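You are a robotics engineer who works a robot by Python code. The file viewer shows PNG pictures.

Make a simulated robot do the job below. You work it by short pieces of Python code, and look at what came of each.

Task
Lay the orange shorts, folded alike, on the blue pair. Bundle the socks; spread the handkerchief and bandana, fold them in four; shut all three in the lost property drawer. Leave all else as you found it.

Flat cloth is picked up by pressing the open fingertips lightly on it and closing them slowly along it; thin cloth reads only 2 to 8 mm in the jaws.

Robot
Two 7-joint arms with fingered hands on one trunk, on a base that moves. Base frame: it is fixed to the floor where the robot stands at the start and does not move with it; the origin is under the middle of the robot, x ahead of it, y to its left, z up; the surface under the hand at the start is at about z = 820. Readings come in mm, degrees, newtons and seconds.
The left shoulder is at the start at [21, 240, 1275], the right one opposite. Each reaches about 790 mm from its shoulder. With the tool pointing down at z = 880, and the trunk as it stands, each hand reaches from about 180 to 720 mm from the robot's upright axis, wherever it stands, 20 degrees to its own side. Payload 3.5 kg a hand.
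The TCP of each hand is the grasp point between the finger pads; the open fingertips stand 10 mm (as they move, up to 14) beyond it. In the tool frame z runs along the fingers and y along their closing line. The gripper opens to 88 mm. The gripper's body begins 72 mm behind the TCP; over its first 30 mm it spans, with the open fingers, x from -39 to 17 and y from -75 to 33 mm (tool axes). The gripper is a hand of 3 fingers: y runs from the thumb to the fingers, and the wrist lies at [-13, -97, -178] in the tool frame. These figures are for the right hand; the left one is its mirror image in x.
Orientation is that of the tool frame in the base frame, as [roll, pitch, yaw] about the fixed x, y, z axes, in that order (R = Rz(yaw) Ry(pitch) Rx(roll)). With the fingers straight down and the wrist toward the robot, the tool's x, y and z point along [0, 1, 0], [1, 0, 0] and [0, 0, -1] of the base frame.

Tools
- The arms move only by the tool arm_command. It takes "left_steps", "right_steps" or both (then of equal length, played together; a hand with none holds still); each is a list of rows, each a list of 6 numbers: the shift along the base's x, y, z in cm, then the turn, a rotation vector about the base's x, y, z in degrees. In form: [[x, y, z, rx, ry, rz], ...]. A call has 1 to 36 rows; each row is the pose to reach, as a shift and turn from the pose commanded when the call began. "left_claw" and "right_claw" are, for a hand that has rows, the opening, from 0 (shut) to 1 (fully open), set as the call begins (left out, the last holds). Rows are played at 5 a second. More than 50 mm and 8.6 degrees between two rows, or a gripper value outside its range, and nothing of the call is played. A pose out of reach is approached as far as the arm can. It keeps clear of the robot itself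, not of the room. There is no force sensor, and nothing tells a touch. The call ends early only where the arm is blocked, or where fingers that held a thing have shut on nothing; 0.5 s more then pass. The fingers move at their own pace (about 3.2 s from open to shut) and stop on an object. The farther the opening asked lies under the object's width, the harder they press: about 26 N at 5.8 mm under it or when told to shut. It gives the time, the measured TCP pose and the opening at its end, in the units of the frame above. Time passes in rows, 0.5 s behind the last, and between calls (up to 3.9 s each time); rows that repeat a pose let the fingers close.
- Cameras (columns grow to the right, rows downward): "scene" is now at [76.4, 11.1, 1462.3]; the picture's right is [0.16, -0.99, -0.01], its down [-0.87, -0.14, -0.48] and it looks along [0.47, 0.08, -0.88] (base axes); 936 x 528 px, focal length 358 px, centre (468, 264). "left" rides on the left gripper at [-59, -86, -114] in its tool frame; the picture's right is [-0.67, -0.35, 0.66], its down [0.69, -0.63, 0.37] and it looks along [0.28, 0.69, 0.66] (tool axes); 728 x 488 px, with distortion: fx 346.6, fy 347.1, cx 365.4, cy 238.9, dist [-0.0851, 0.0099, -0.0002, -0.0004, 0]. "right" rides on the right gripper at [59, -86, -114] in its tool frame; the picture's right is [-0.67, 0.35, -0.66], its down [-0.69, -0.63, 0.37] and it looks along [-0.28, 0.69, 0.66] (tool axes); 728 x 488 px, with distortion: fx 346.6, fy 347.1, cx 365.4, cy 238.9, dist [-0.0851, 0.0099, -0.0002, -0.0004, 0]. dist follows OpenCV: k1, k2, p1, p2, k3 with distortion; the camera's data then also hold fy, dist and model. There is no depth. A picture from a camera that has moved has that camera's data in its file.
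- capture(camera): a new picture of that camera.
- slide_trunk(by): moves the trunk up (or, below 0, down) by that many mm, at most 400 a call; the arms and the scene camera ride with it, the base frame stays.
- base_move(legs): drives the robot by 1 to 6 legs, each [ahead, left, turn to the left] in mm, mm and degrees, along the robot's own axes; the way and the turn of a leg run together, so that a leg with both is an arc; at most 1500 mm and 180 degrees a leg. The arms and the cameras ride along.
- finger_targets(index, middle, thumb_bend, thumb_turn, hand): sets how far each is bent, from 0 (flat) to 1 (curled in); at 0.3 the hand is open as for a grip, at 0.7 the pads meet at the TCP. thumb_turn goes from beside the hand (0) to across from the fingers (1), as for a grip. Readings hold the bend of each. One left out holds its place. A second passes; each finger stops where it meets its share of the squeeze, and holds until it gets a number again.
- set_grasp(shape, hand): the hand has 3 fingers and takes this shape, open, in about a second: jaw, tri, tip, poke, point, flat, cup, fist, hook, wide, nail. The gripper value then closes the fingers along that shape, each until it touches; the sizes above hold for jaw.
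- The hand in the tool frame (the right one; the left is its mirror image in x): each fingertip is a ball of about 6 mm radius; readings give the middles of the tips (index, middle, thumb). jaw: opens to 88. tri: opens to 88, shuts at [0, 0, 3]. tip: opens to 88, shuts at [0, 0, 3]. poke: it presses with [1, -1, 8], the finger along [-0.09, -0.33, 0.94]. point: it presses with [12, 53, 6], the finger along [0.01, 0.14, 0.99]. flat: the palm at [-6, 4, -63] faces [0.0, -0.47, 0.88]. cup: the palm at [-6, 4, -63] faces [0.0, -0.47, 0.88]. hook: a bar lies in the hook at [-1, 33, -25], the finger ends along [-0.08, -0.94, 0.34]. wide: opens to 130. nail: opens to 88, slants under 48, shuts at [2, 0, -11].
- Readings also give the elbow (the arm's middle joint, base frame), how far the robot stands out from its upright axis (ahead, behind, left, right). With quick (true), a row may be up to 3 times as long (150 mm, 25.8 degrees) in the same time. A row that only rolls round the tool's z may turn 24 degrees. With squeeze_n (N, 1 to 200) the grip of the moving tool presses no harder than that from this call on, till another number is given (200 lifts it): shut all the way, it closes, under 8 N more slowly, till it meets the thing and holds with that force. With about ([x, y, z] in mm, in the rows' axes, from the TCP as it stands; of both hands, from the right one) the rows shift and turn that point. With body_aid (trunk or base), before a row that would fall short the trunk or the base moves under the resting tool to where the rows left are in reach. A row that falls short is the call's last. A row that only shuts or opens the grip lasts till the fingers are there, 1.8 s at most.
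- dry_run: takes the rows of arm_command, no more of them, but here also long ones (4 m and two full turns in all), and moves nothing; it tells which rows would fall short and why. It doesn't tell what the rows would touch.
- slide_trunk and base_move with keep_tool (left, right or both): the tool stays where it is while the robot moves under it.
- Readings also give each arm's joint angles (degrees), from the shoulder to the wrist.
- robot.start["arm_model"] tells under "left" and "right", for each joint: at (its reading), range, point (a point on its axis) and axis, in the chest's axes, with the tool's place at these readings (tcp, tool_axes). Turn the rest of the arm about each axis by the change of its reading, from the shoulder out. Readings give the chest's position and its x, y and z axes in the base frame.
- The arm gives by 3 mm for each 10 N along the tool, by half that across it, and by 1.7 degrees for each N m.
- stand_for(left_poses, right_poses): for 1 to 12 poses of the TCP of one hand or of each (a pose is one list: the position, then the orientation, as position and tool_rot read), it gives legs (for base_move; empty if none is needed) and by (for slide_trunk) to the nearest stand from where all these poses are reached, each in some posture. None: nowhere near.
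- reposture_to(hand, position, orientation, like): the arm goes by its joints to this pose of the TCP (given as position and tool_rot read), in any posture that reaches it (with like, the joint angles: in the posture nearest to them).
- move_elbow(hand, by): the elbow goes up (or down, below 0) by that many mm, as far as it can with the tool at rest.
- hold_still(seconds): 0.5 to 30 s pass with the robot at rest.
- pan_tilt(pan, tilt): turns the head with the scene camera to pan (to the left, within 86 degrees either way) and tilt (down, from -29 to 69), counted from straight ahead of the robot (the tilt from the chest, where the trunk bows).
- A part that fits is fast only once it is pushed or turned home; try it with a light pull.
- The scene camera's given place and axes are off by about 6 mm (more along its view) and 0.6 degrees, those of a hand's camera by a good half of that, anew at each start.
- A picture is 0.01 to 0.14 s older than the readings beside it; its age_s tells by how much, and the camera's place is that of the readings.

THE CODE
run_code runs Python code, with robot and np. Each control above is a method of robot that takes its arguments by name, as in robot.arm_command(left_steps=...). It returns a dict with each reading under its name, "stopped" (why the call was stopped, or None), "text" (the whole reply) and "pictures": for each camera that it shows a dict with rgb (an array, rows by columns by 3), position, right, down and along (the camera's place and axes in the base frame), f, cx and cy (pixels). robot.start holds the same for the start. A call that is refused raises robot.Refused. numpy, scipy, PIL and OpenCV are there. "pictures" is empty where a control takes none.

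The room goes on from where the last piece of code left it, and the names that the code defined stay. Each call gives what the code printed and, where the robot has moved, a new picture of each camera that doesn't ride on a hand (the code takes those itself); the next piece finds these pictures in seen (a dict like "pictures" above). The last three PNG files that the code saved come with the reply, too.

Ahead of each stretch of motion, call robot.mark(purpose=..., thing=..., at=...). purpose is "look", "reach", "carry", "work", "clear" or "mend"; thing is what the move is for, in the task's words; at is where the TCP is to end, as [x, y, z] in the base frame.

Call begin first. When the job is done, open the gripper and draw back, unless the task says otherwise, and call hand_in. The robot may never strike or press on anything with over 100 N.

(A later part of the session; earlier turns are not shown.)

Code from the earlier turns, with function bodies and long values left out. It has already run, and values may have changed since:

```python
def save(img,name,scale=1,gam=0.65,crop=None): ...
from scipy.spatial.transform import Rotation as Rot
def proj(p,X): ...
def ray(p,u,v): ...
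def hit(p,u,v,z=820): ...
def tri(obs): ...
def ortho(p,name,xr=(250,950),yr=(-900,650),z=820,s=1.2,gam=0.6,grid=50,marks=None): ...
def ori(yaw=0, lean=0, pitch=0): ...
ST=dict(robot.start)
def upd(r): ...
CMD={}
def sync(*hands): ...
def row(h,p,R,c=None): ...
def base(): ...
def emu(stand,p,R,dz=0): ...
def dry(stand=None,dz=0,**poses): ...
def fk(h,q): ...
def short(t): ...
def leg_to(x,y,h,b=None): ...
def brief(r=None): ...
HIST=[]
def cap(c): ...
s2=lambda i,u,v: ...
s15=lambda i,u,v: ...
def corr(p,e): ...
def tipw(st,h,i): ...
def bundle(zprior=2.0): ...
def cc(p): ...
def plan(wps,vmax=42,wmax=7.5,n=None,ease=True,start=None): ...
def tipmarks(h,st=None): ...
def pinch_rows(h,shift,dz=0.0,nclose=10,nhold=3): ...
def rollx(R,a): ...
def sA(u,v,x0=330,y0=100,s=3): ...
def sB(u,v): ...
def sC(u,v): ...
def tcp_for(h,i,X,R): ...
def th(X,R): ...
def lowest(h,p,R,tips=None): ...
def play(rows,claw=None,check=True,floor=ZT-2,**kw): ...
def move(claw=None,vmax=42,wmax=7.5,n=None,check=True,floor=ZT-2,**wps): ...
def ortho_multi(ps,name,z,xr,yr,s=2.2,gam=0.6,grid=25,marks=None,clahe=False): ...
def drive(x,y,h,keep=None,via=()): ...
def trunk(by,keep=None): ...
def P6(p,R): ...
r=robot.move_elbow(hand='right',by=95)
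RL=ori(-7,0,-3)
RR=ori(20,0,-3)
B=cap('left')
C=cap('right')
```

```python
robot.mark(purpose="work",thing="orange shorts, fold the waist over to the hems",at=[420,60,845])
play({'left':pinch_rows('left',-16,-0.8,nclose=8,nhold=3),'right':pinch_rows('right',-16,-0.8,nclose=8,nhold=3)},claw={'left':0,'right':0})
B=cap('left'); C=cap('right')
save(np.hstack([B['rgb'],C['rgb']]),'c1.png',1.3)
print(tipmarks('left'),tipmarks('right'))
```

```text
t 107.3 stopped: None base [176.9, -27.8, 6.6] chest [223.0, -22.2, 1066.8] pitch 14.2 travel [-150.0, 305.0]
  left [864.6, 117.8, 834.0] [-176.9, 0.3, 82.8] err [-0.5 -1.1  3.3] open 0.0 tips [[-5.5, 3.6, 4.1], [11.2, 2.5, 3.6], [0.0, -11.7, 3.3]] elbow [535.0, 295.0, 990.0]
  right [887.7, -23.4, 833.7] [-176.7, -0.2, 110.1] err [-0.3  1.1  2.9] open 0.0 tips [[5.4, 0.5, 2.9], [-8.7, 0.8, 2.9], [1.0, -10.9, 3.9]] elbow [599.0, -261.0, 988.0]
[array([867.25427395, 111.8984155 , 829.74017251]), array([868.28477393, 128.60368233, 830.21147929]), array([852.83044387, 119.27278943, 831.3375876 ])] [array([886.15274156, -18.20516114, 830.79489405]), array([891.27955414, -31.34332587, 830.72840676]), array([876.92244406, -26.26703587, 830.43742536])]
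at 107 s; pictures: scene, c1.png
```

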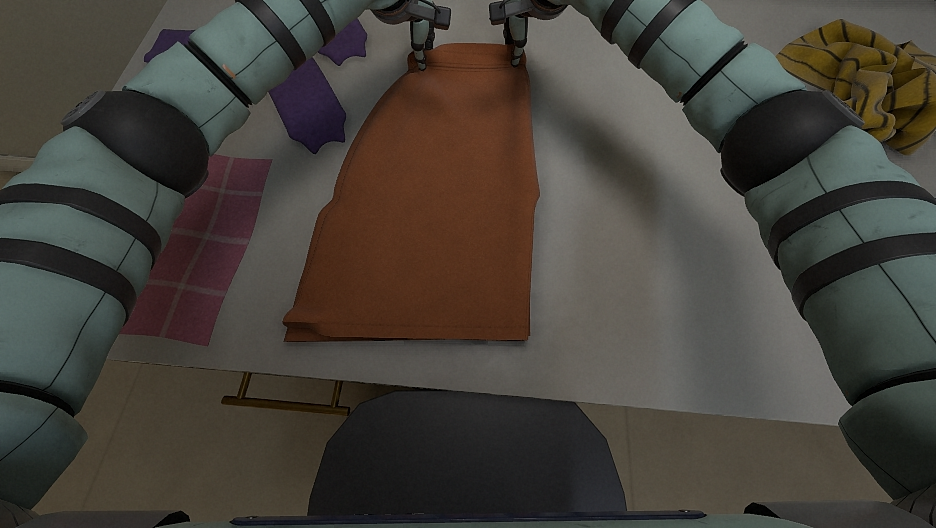

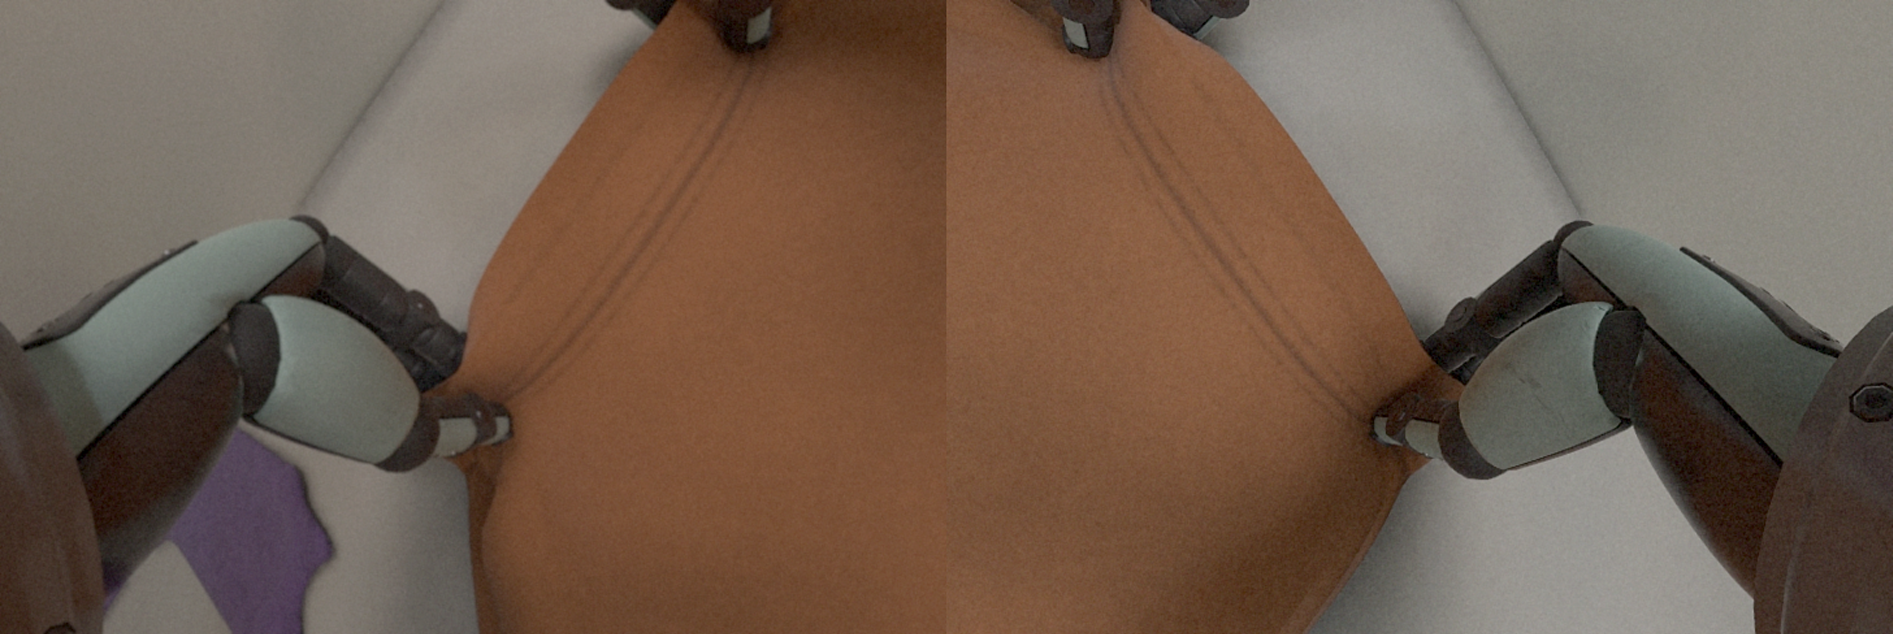

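```python
ax=np.radians(6.5); U=np.array([np.cos(ax),np.sin(ax),0]); V=np.array([-np.sin(ax),np.cos(ax),0])
def uv(u,v,z): return u*U+v*V+np.array([0,0,z])
def pit(R,a): return Rot.from_rotvec(-V*np.radians(a))*R
print(dry((176.9-240*U[0],-27.8-240*U[1],6.6),0,left=[(uv(510,20.5,1018),pit(RL,12)),(uv(440,20.5,920),pit(RL,40)),(uv(388,20.5,850),pit(RL,53))],right=[(uv(512,-124,1024),pit(RR,12)),(uv(436,-124,922),pit(RR,40)),(uv(381,-124,850),pit(RR,53))]))
move(left=[(uv(850,20.5,885),RL),(uv(750,20.5,1018),pit(RL,12))],right=[(uv(856,-124,886),RR),(uv(752,-124,1024),pit(RR,12))],vmax=30)
A=cap('scene');B=cap('left'); C=cap('right')
save(np.hstack([B['rgb'],C['rgb']]),'c1.png',1.3)
```

```text
every row is in reach
t 109.8 stopped: None base [176.9, -27.8, 6.6] chest [224.8, -22.0, 1066.8] pitch 14.3 travel [-150.0, 305.0]
  left [743.4, 105.2, 1018.1] [171.6, -2.8, 83.1] err [ 0.5 -0.1  0.1] open 0.0 tips [[-5.5, 3.6, 4.1], [9.9, 3.3, 5.1], [0.0, -11.7, 3.3]] elbow [517.0, 369.0, 1071.0]
  right [761.5, -38.2, 1023.1] [171.6, 2.5, 109.7] err [ 0.3 -0.1 -0.9] open 0.0 tips [[5.6, 1.3, 3.7], [-9.4, -3.7, 2.3], [1.4, -9.5, 2.8]] elbow [596.0, -344.0, 1073.0]
at 110 s; pictures: scene, c1.png
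```

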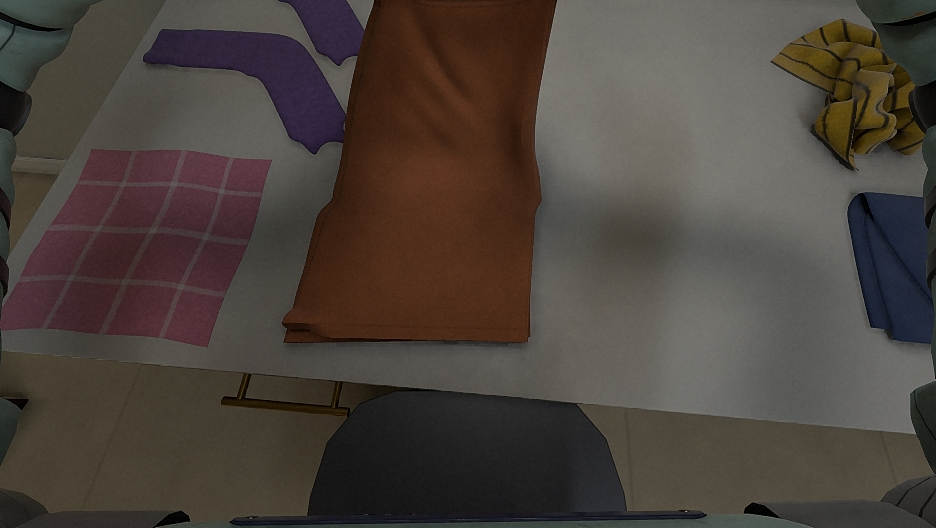

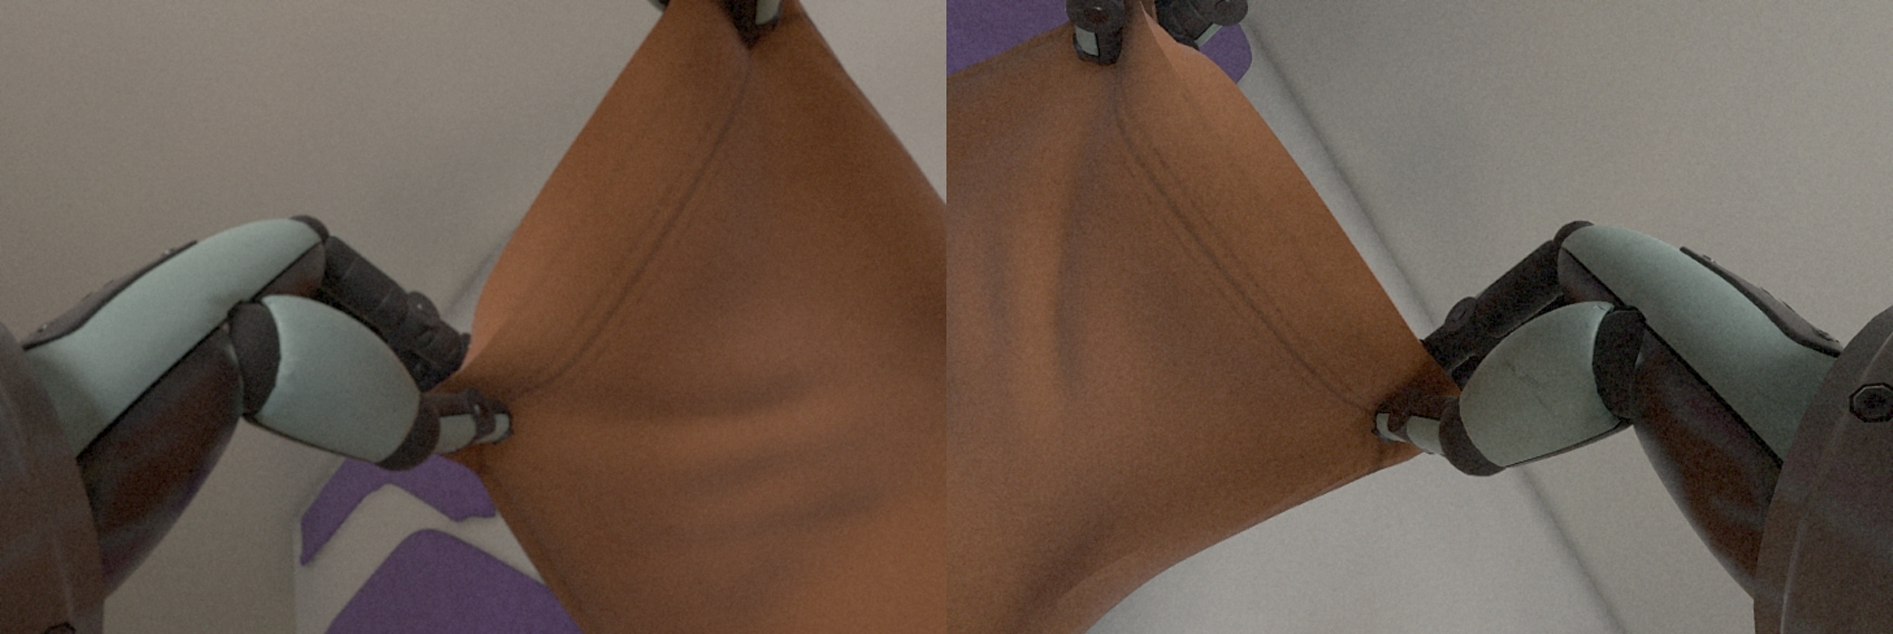

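```python
b=base()
r=drive(b[0]-236*U[0],b[1]-236*U[1],b[2])
if not r['stopped']:
    move(left=[(uv(446,20.5,925),pit(RL,38)),(uv(394,20.5,852),pit(RL,55))],right=[(uv(442,-124,927),pit(RR,38)),(uv(387,-124,852),pit(RR,55))],vmax=28)
A=cap('scene');B=cap('left'); C=cap('right')
save(A['rgb'],'s.png',2)
save(np.hstack([B['rgb'],C['rgb']]),'c1.png',1.3)
```

```text
t 112.6 stopped: None base [-57.5, -52.7, 6.5] chest [-8.3, -48.3, 1066.7] pitch 14.3 travel [-150.0, 305.0]
  left [510.3, 78.0, 1017.7] [171.7, -2.8, 83.0] err [0. 0. 0.] open 0.0 tips [[-5.5, 3.6, 4.1], [9.9, 3.3, 5.1], [0.0, -11.7, 3.3]] elbow [284.0, 342.0, 1071.0]
  right [528.7, -65.2, 1023.0] [171.7, 2.5, 109.6] err [0. 0. 0.] open 0.0 tips [[5.8, 0.2, 3.5], [-9.4, -3.7, 2.3], [1.4, -9.5, 2.8]] elbow [363.0, -371.0, 1073.0]
NOT PLAYED: too low left [835.  822.9]
at 113 s; pictures: scene, s.png, c1.png
```

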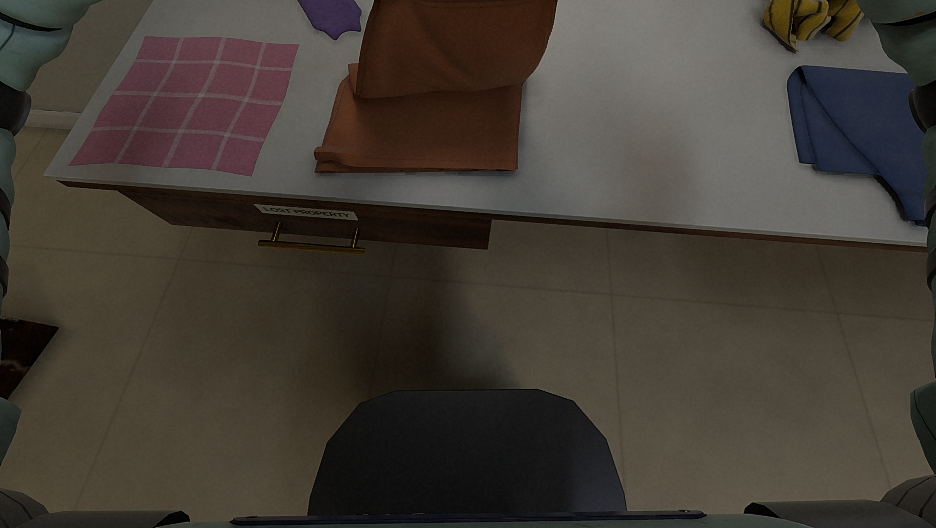

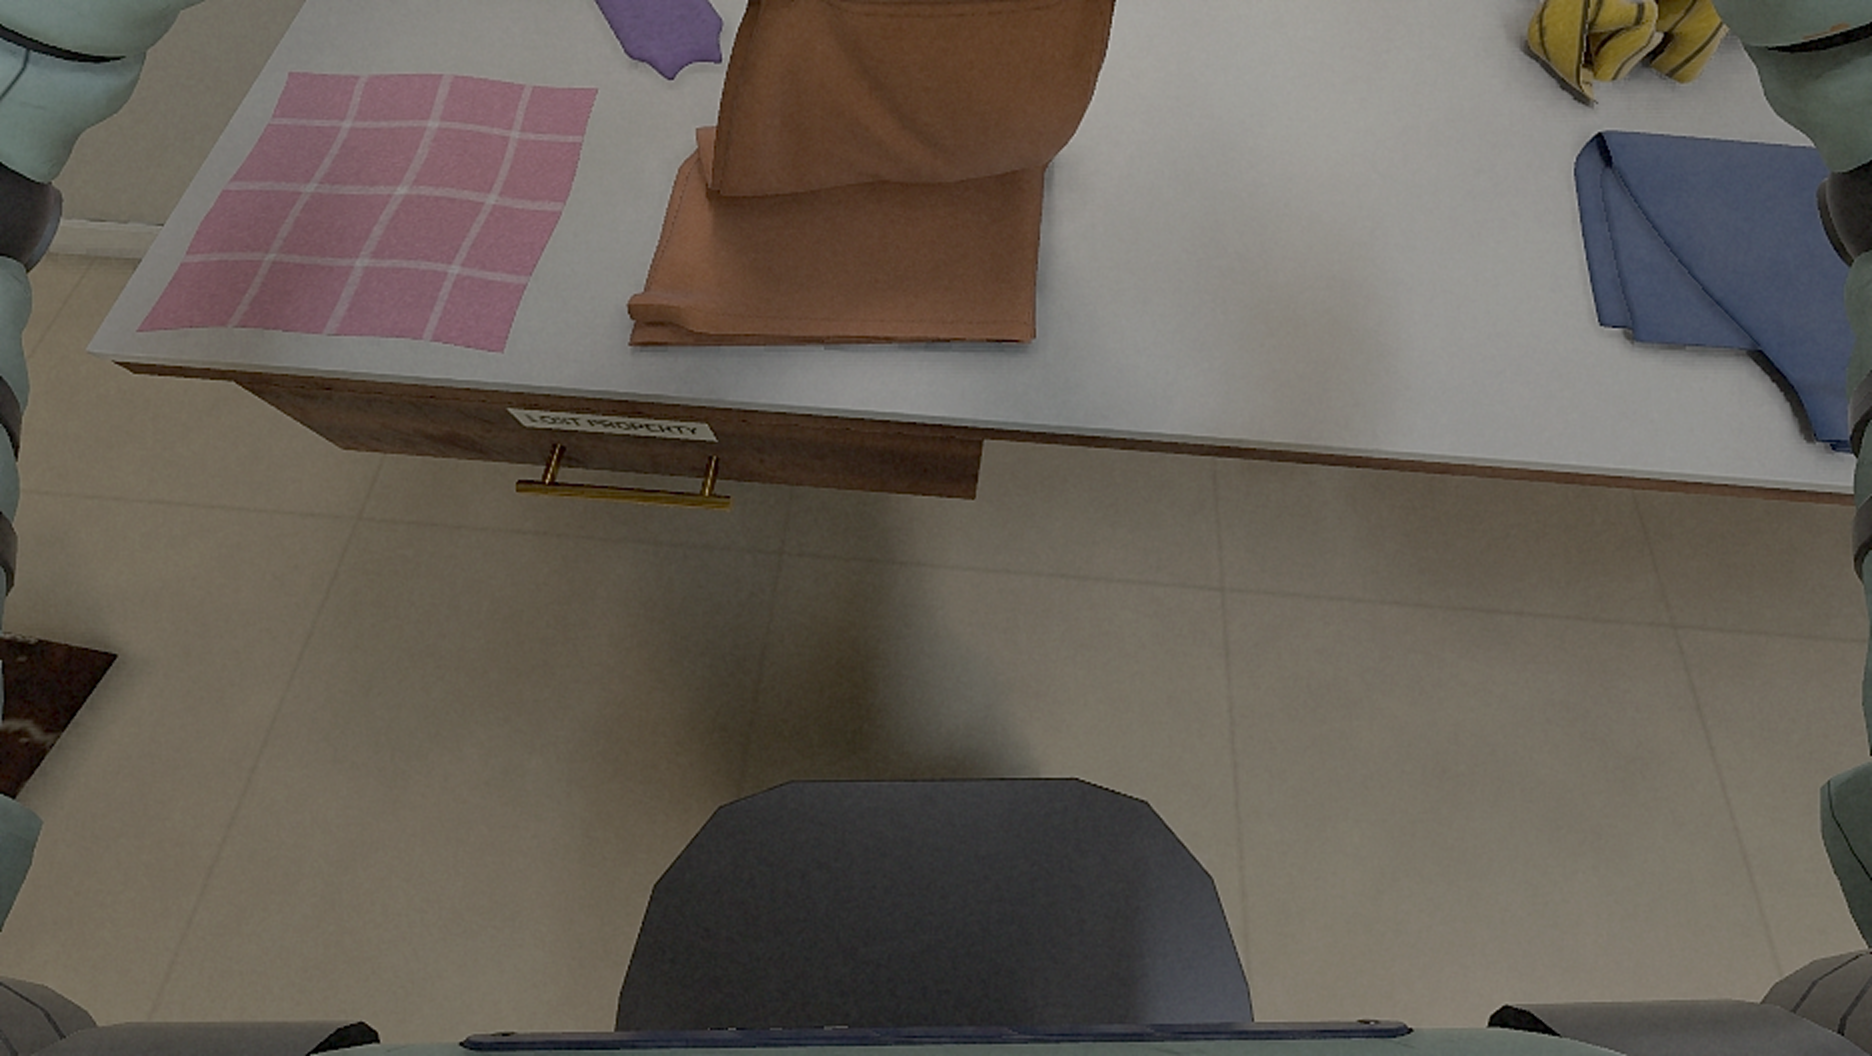

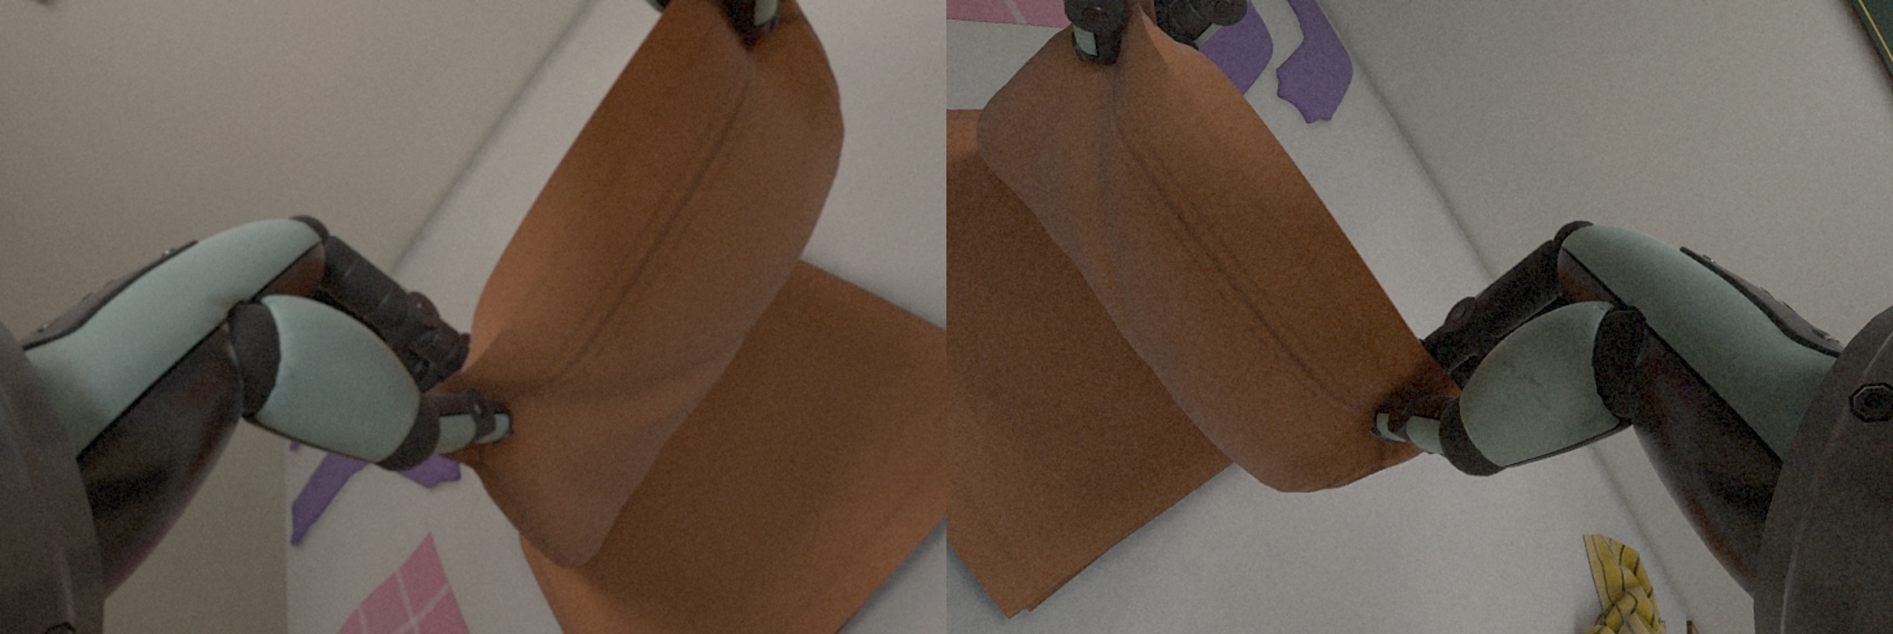

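```python
def lowest(h,p,R,tips=None):
    s=1 if h=='right' else -1
    def zz(t,r):
        q=p+R.apply(t); return q[2]-r if q[0]+r>366 else 2000
    extra=[zz([59*s,-86,-114],22),zz([-13*s,-97,-178],58)]+[zz([x*s,y,-72],0) for x in(-39,17) for y in(-75,33)]
    return min(zz(t,6) for t in (tips or ST[h+'_fingertips'])), min(extra)
move(left=[(uv(446,20.5,928),pit(RL,44)),(uv(394,20.5,857),pit(RL,68))],right=[(uv(442,-124,930),pit(RR,44)),(uv(387,-124,857),pit(RR,68))],vmax=28)
A=cap('scene');B=cap('left'); C=cap('right')
save(A['rgb'],'s.png',3,crop=(200,0,700,330))
save(np.hstack([B['rgb'],C['rgb']]),'c1.png',1.3)
```

```text
t 116.0 stopped: None base [-57.4, -52.7, 6.5] chest [-9.8, -48.6, 1066.8] pitch 14.2 travel [-150.0, 305.0]
  left [389.4, 64.8, 858.0] [115.9, -12.4, 91.1] err [ 0.3 -0.2  1. ] open 0.0 tips [[-5.5, 3.6, 4.1], [9.9, 3.3, 5.1], [0.3, -10.0, 3.4]] elbow [212.0, 357.0, 900.0]
  right [398.3, -79.4, 857.2] [115.7, 12.5, 101.9] err [-0.2 -0.   0.2] open 0.0 tips [[5.8, 0.2, 3.5], [-9.6, -3.0, 1.7], [-0.2, -9.1, 3.1]] elbow [290.0, -405.0, 897.0]
at 118 s; pictures: scene, s.png, c1.png
```

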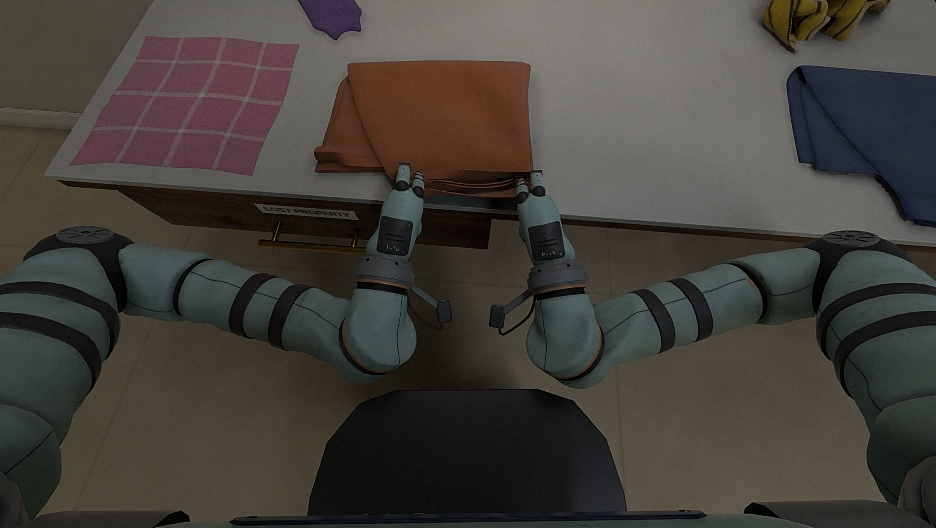

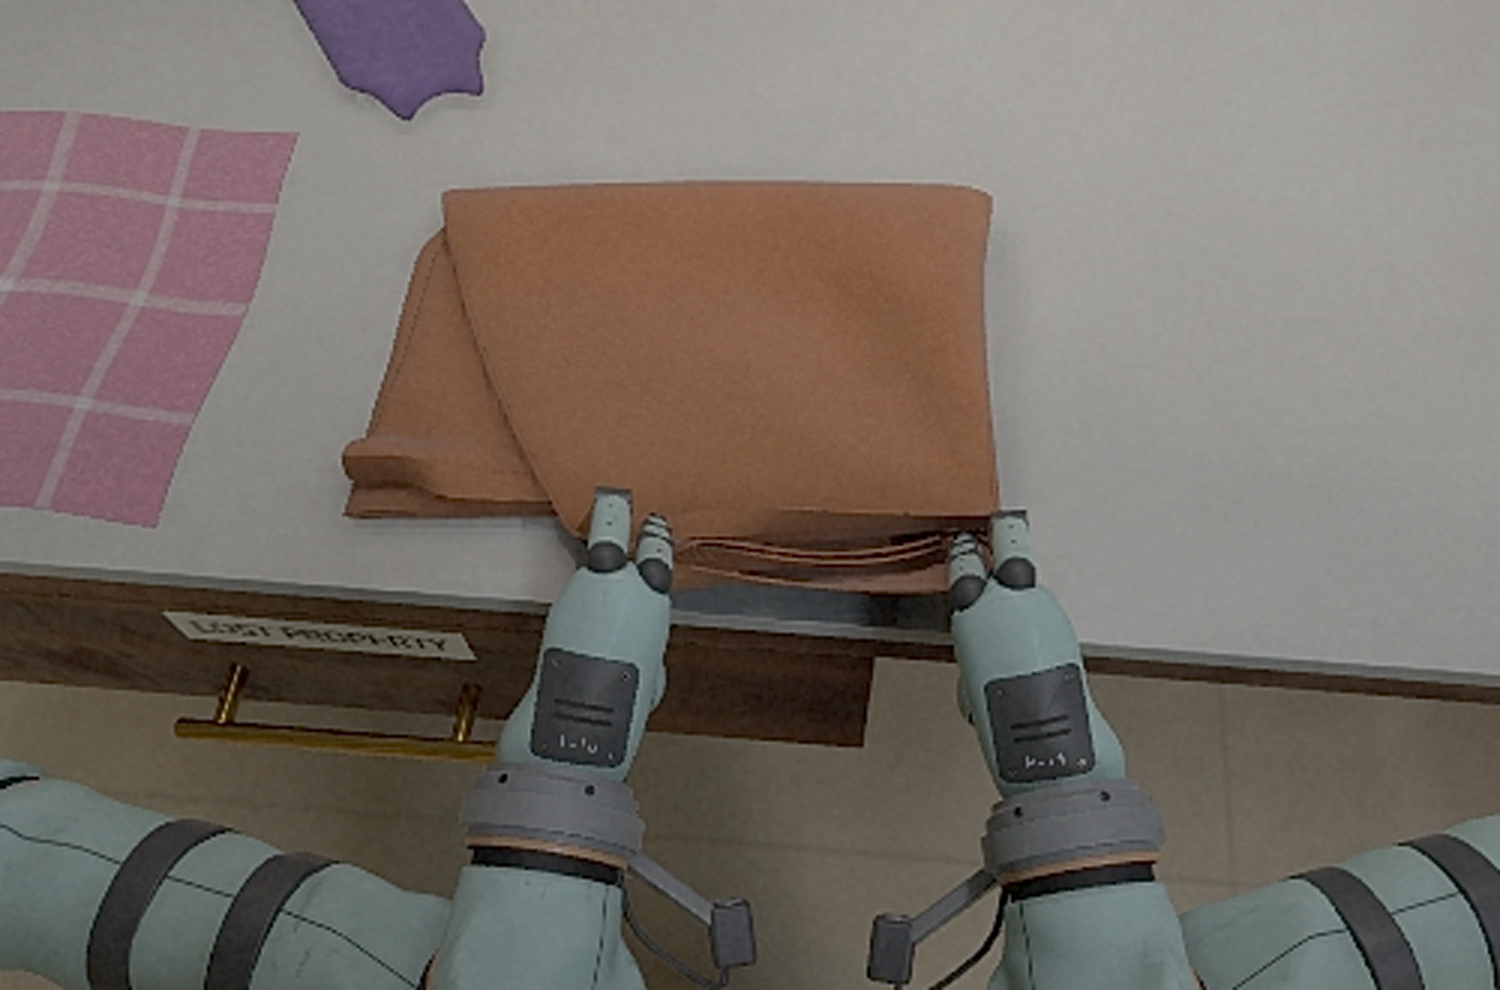

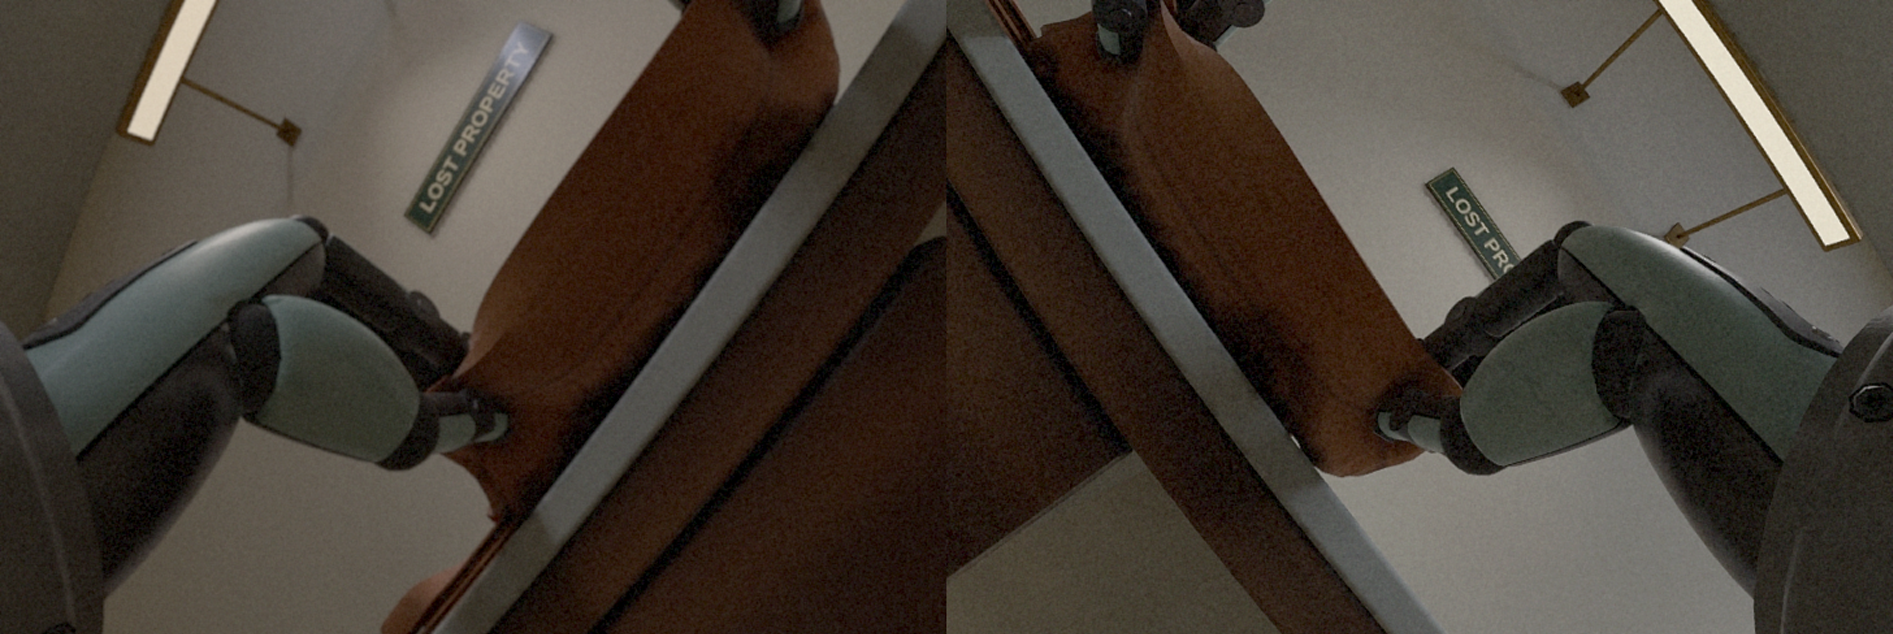

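```python
a=cc(A)
for n,(u,v,z) in dict(farL=(443,192,832),farM=(720,183,835),farR=(990,195,840),hem=(345,516,822)).items():
    X=hit(a,200+u/3,v/3,z); print(n,X.round(),round(X@U),round(X@V))
ortho_multi([HIST[4],HIST[3]],'o1.png',826,(380,730),(-810,-440),s=2.4)
```

```text
farL [609. 207. 832.] 628 136
farM [627.  62. 835.] 630 -9
farR [628. -78. 840.] 615 -149
hem [410. 210. 822.] 431 162
at 118 s; pictures: o1.png
```

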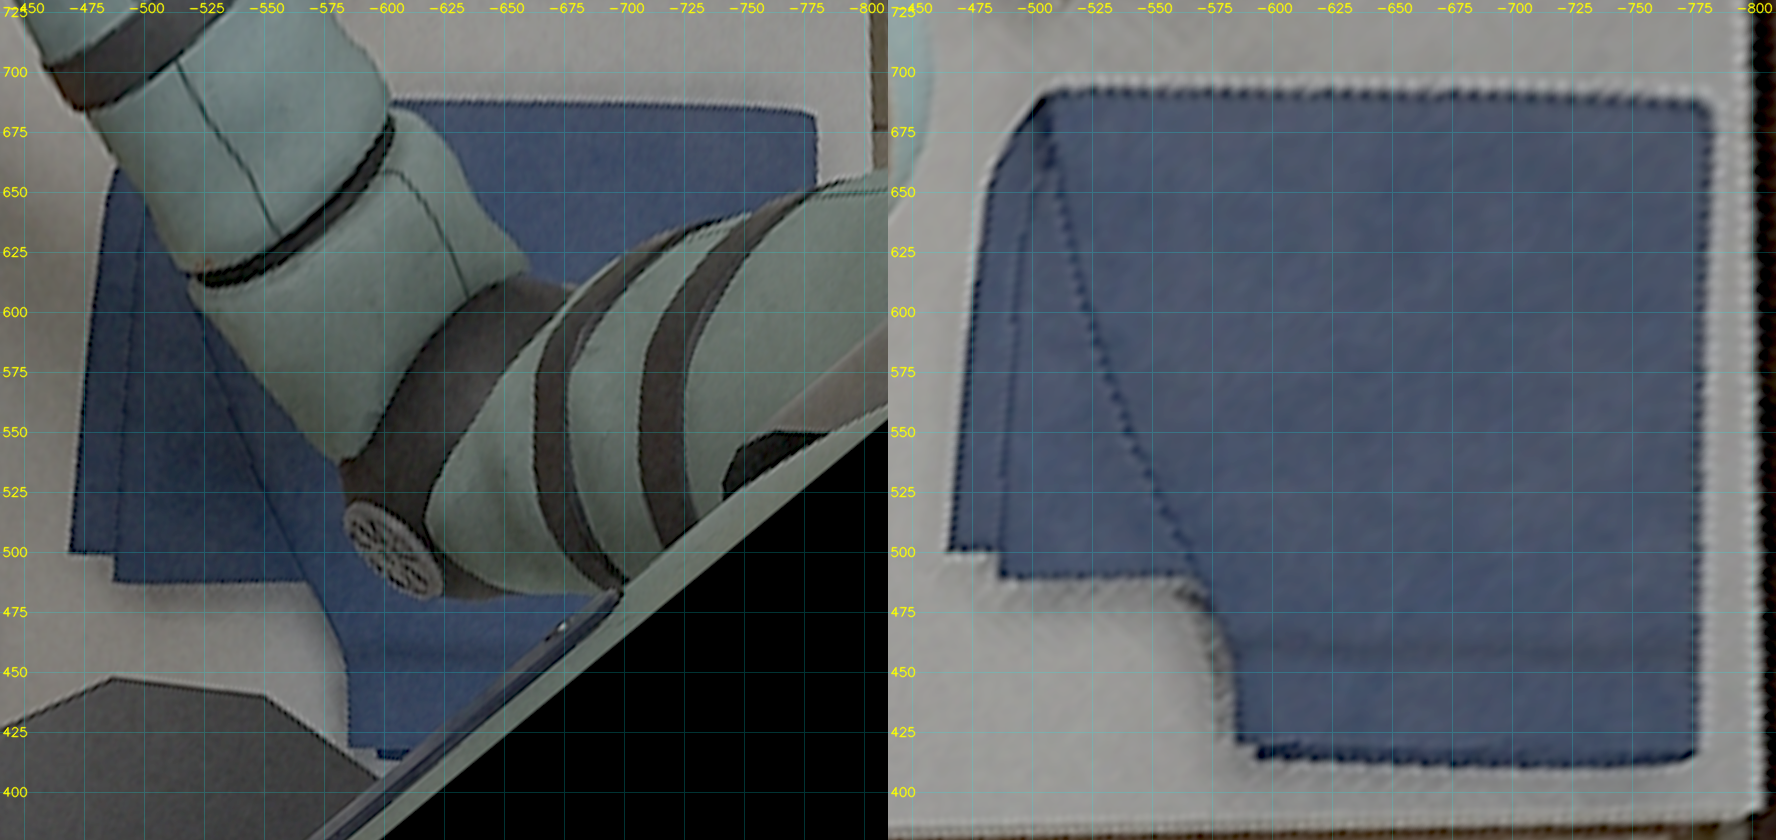

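```python
move(left=[(uv(379,20.5,846),pit(RL,88))],right=[(uv(374,-124,846),pit(RR,88))],n=3)
robot.mark(purpose="clear",thing="orange shorts, waistband",at=[330,60,900])
pl,Rl=CMD['left']; pr,Rr=CMD['right']
rl=[(pl+np.array([0,0,1.0*(i+1)]),Rl) for i in range(4)]; rr=[(pr+np.array([0,0,1.0*(i+1)]),Rr) for i in range(4)]
w=plan({'left':[(uv(335,24,856),pit(RL,84)),(uv(340,50,930),pit(RL,55))],'right':[(uv(330,-128,856),pit(RR,84)),(uv(340,-130,930),pit(RR,55))]},start={'left':rl[-1],'right':rr[-1]},vmax=26)
play({'left':rl+w['left'],'right':rr+w['right']},claw={'left':0.4,'right':0.4})
A=cap('scene');B=cap('left'); C=cap('right')
save(A['rgb'],'s.png',3,crop=(200,0,700,330))
save(np.hstack([B['rgb'],C['rgb']]),'c1.png',1.3)
```

```text
t 120.8 stopped: None base [-57.4, -52.7, 6.5] chest [-9.8, -48.5, 1066.7] pitch 14.2 travel [-150.0, 305.0]
  left [373.9, 63.3, 847.0] [95.2, -13.6, 95.8] err [-0.3  0.   1. ] open 0.0 tips [[-6.0, 4.2, 4.3], [9.9, 3.3, 5.1], [0.3, -10.0, 3.4]] elbow [204.0, 342.0, 878.0]
  right [384.9, -80.7, 846.4] [95.0, 13.5, 97.1] err [-0.7  0.2  0.4] open 0.0 tips [[5.8, 0.2, 3.5], [-9.6, -3.0, 1.7], [-0.2, -9.1, 3.1]] elbow [281.0, -391.0, 876.0]
NOT PLAYED: left hand would fall short: row 10, 11, 12 (row 10: joint 4 at its end (1 is at the shoulder); short by 12.0 mm and 4.0 degrees; the last pose is in reach with the trunk moved by 100.0 mm; with body_aid the robot looks for a place from which the rows are in reach)
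right hand would fall short: row 10, 11, 12 (row 10: joint 4 at its end (1 is at the shoulder); short by 12.0 mm and 4.0 degrees; the last pose is in reach with the trunk moved by 50.0 mm; with body_aid the robot looks for a place from which the rows are in reach)
left fingertips at the last pose, as now bent (base frame): [[337.0, 82.0, 930.0], [338.0, 98.0, 932.0], [328.0, 90.0, 921.0]]
right fingertips at the last pose, as now bent (base frame): [[354.0, -84.0, 928.0], [354.0, -100.0, 929.0], [349.0, -93.0, 922.0]]
at 121 s; pictures: scene, s.png, c1.png
```

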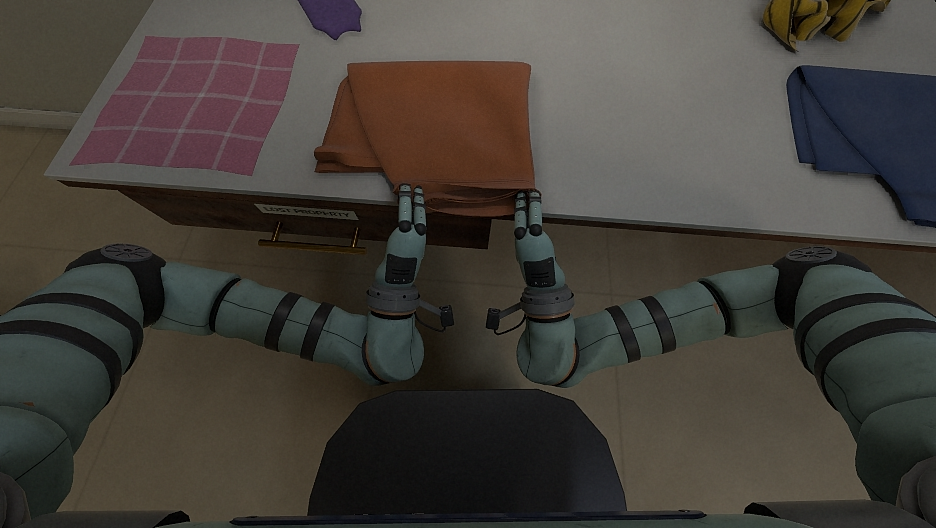

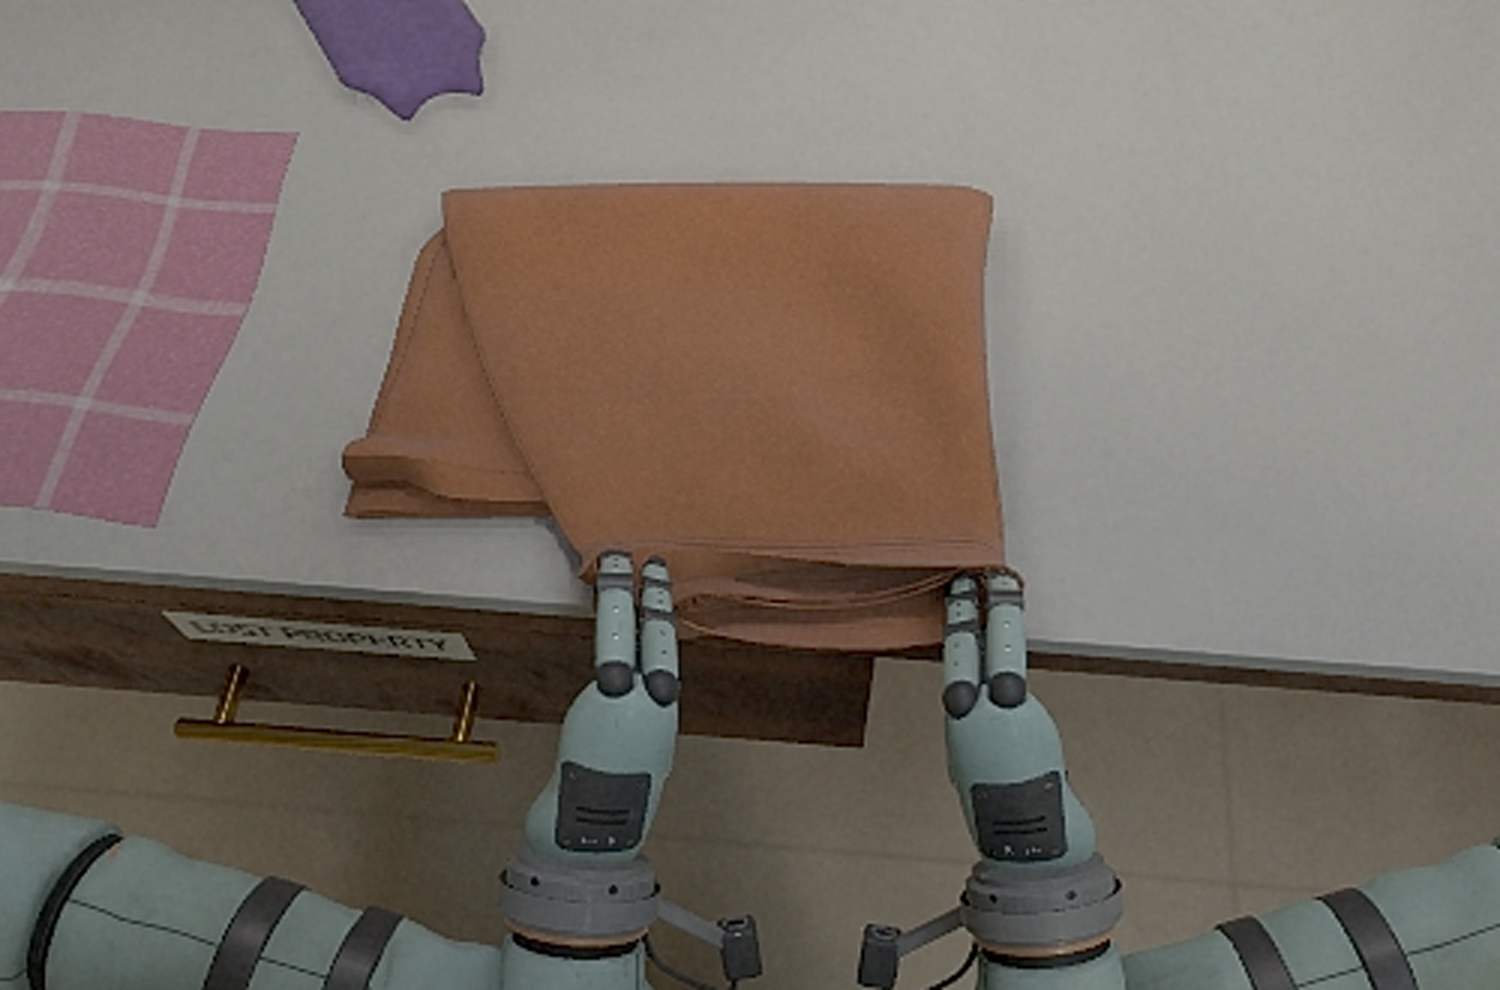

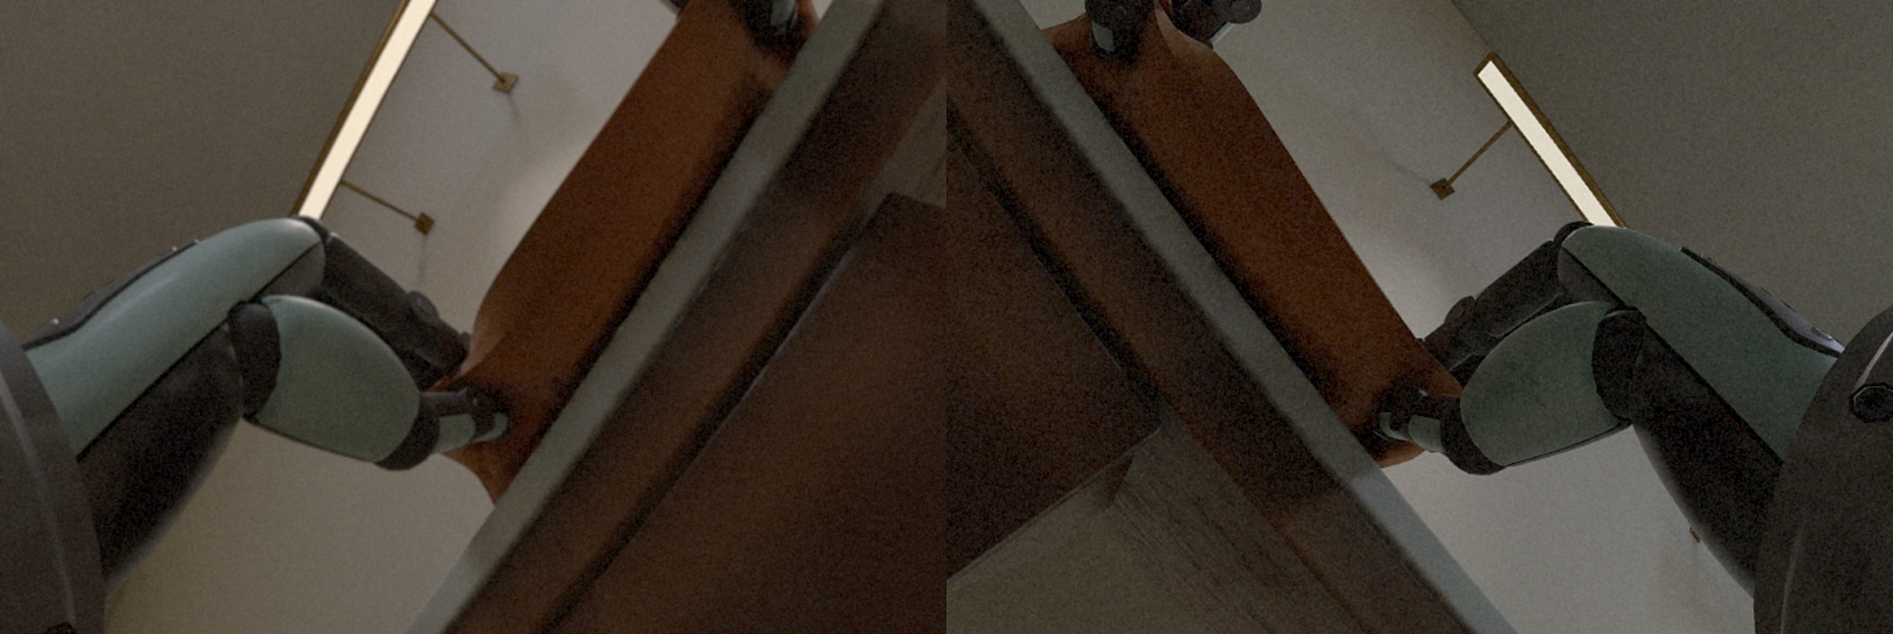

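```python
GL=ori(2,0,-3); GR=ori(11,0,-3)
pl,Rl=CMD['left']; pr,Rr=CMD['right']
rl=[(pl+np.array([0,0,1.0*(i+1)]),Rl) for i in range(4)]; rr=[(pr+np.array([0,0,1.0*(i+1)]),Rr) for i in range(4)]
w=plan({'left':[(uv(338,22,854),pit(RL,88)),(uv(362,25,903),pit(RL,64)),(uv(450,50,935),pit(RL,35)),(uv(600,112,885),GL)],
        'right':[(uv(333,-126,854),pit(RR,88)),(uv(360,-126,903),pit(RR,64)),(uv(450,-126,935),pit(RR,35)),(uv(595,-124,885),GR)]},start={'left':rl[-1],'right':rr[-1]},vmax=36)
play({'left':rl+w['left'],'right':rr+w['right']},claw={'left':0.45,'right':0.45})
A=cap('scene');B=cap('left'); C=cap('right')
ortho_multi([B,C],'o1.png',834,(520,700),(-130,250),s=2.4,marks=tipmarks('left')+tipmarks('right'))
save(np.hstack([B['rgb'],C['rgb']]),'c1.png',1.3)
```

```text
NOT PLAYED: left hand would fall short: row 12, 13, 14, 15, 16, 17, 18, 19 (row 12: the arm would meet the robot's body; short by 16.0 mm and 5.0 degrees; another posture of the arm reaches the last pose; with body_aid the robot looks for a place from which the rows are in reach)
right hand would fall short: row 11, 12, 13, 14, 15, 16, 17, 18, 19, 20, 21, 22 (row 11: joint 4 at its end (1 is at the shoulder); short by 14.0 mm and 6.0 degrees; another posture of the arm reaches the last pose; with body_aid the robot looks for a place from which the rows are in reach)
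left fingertips at the last pose, as now bent (base frame): [[587.0, 174.0, 881.0], [586.0, 189.0, 880.0], [573.0, 179.0, 883.0]]
right fingertips at the last pose, as now bent (base frame): [[605.0, -49.0, 882.0], [604.0, -65.0, 884.0], [596.0, -57.0, 884.0]]
at 121 s; pictures: scene, o1.png, c1.png
```

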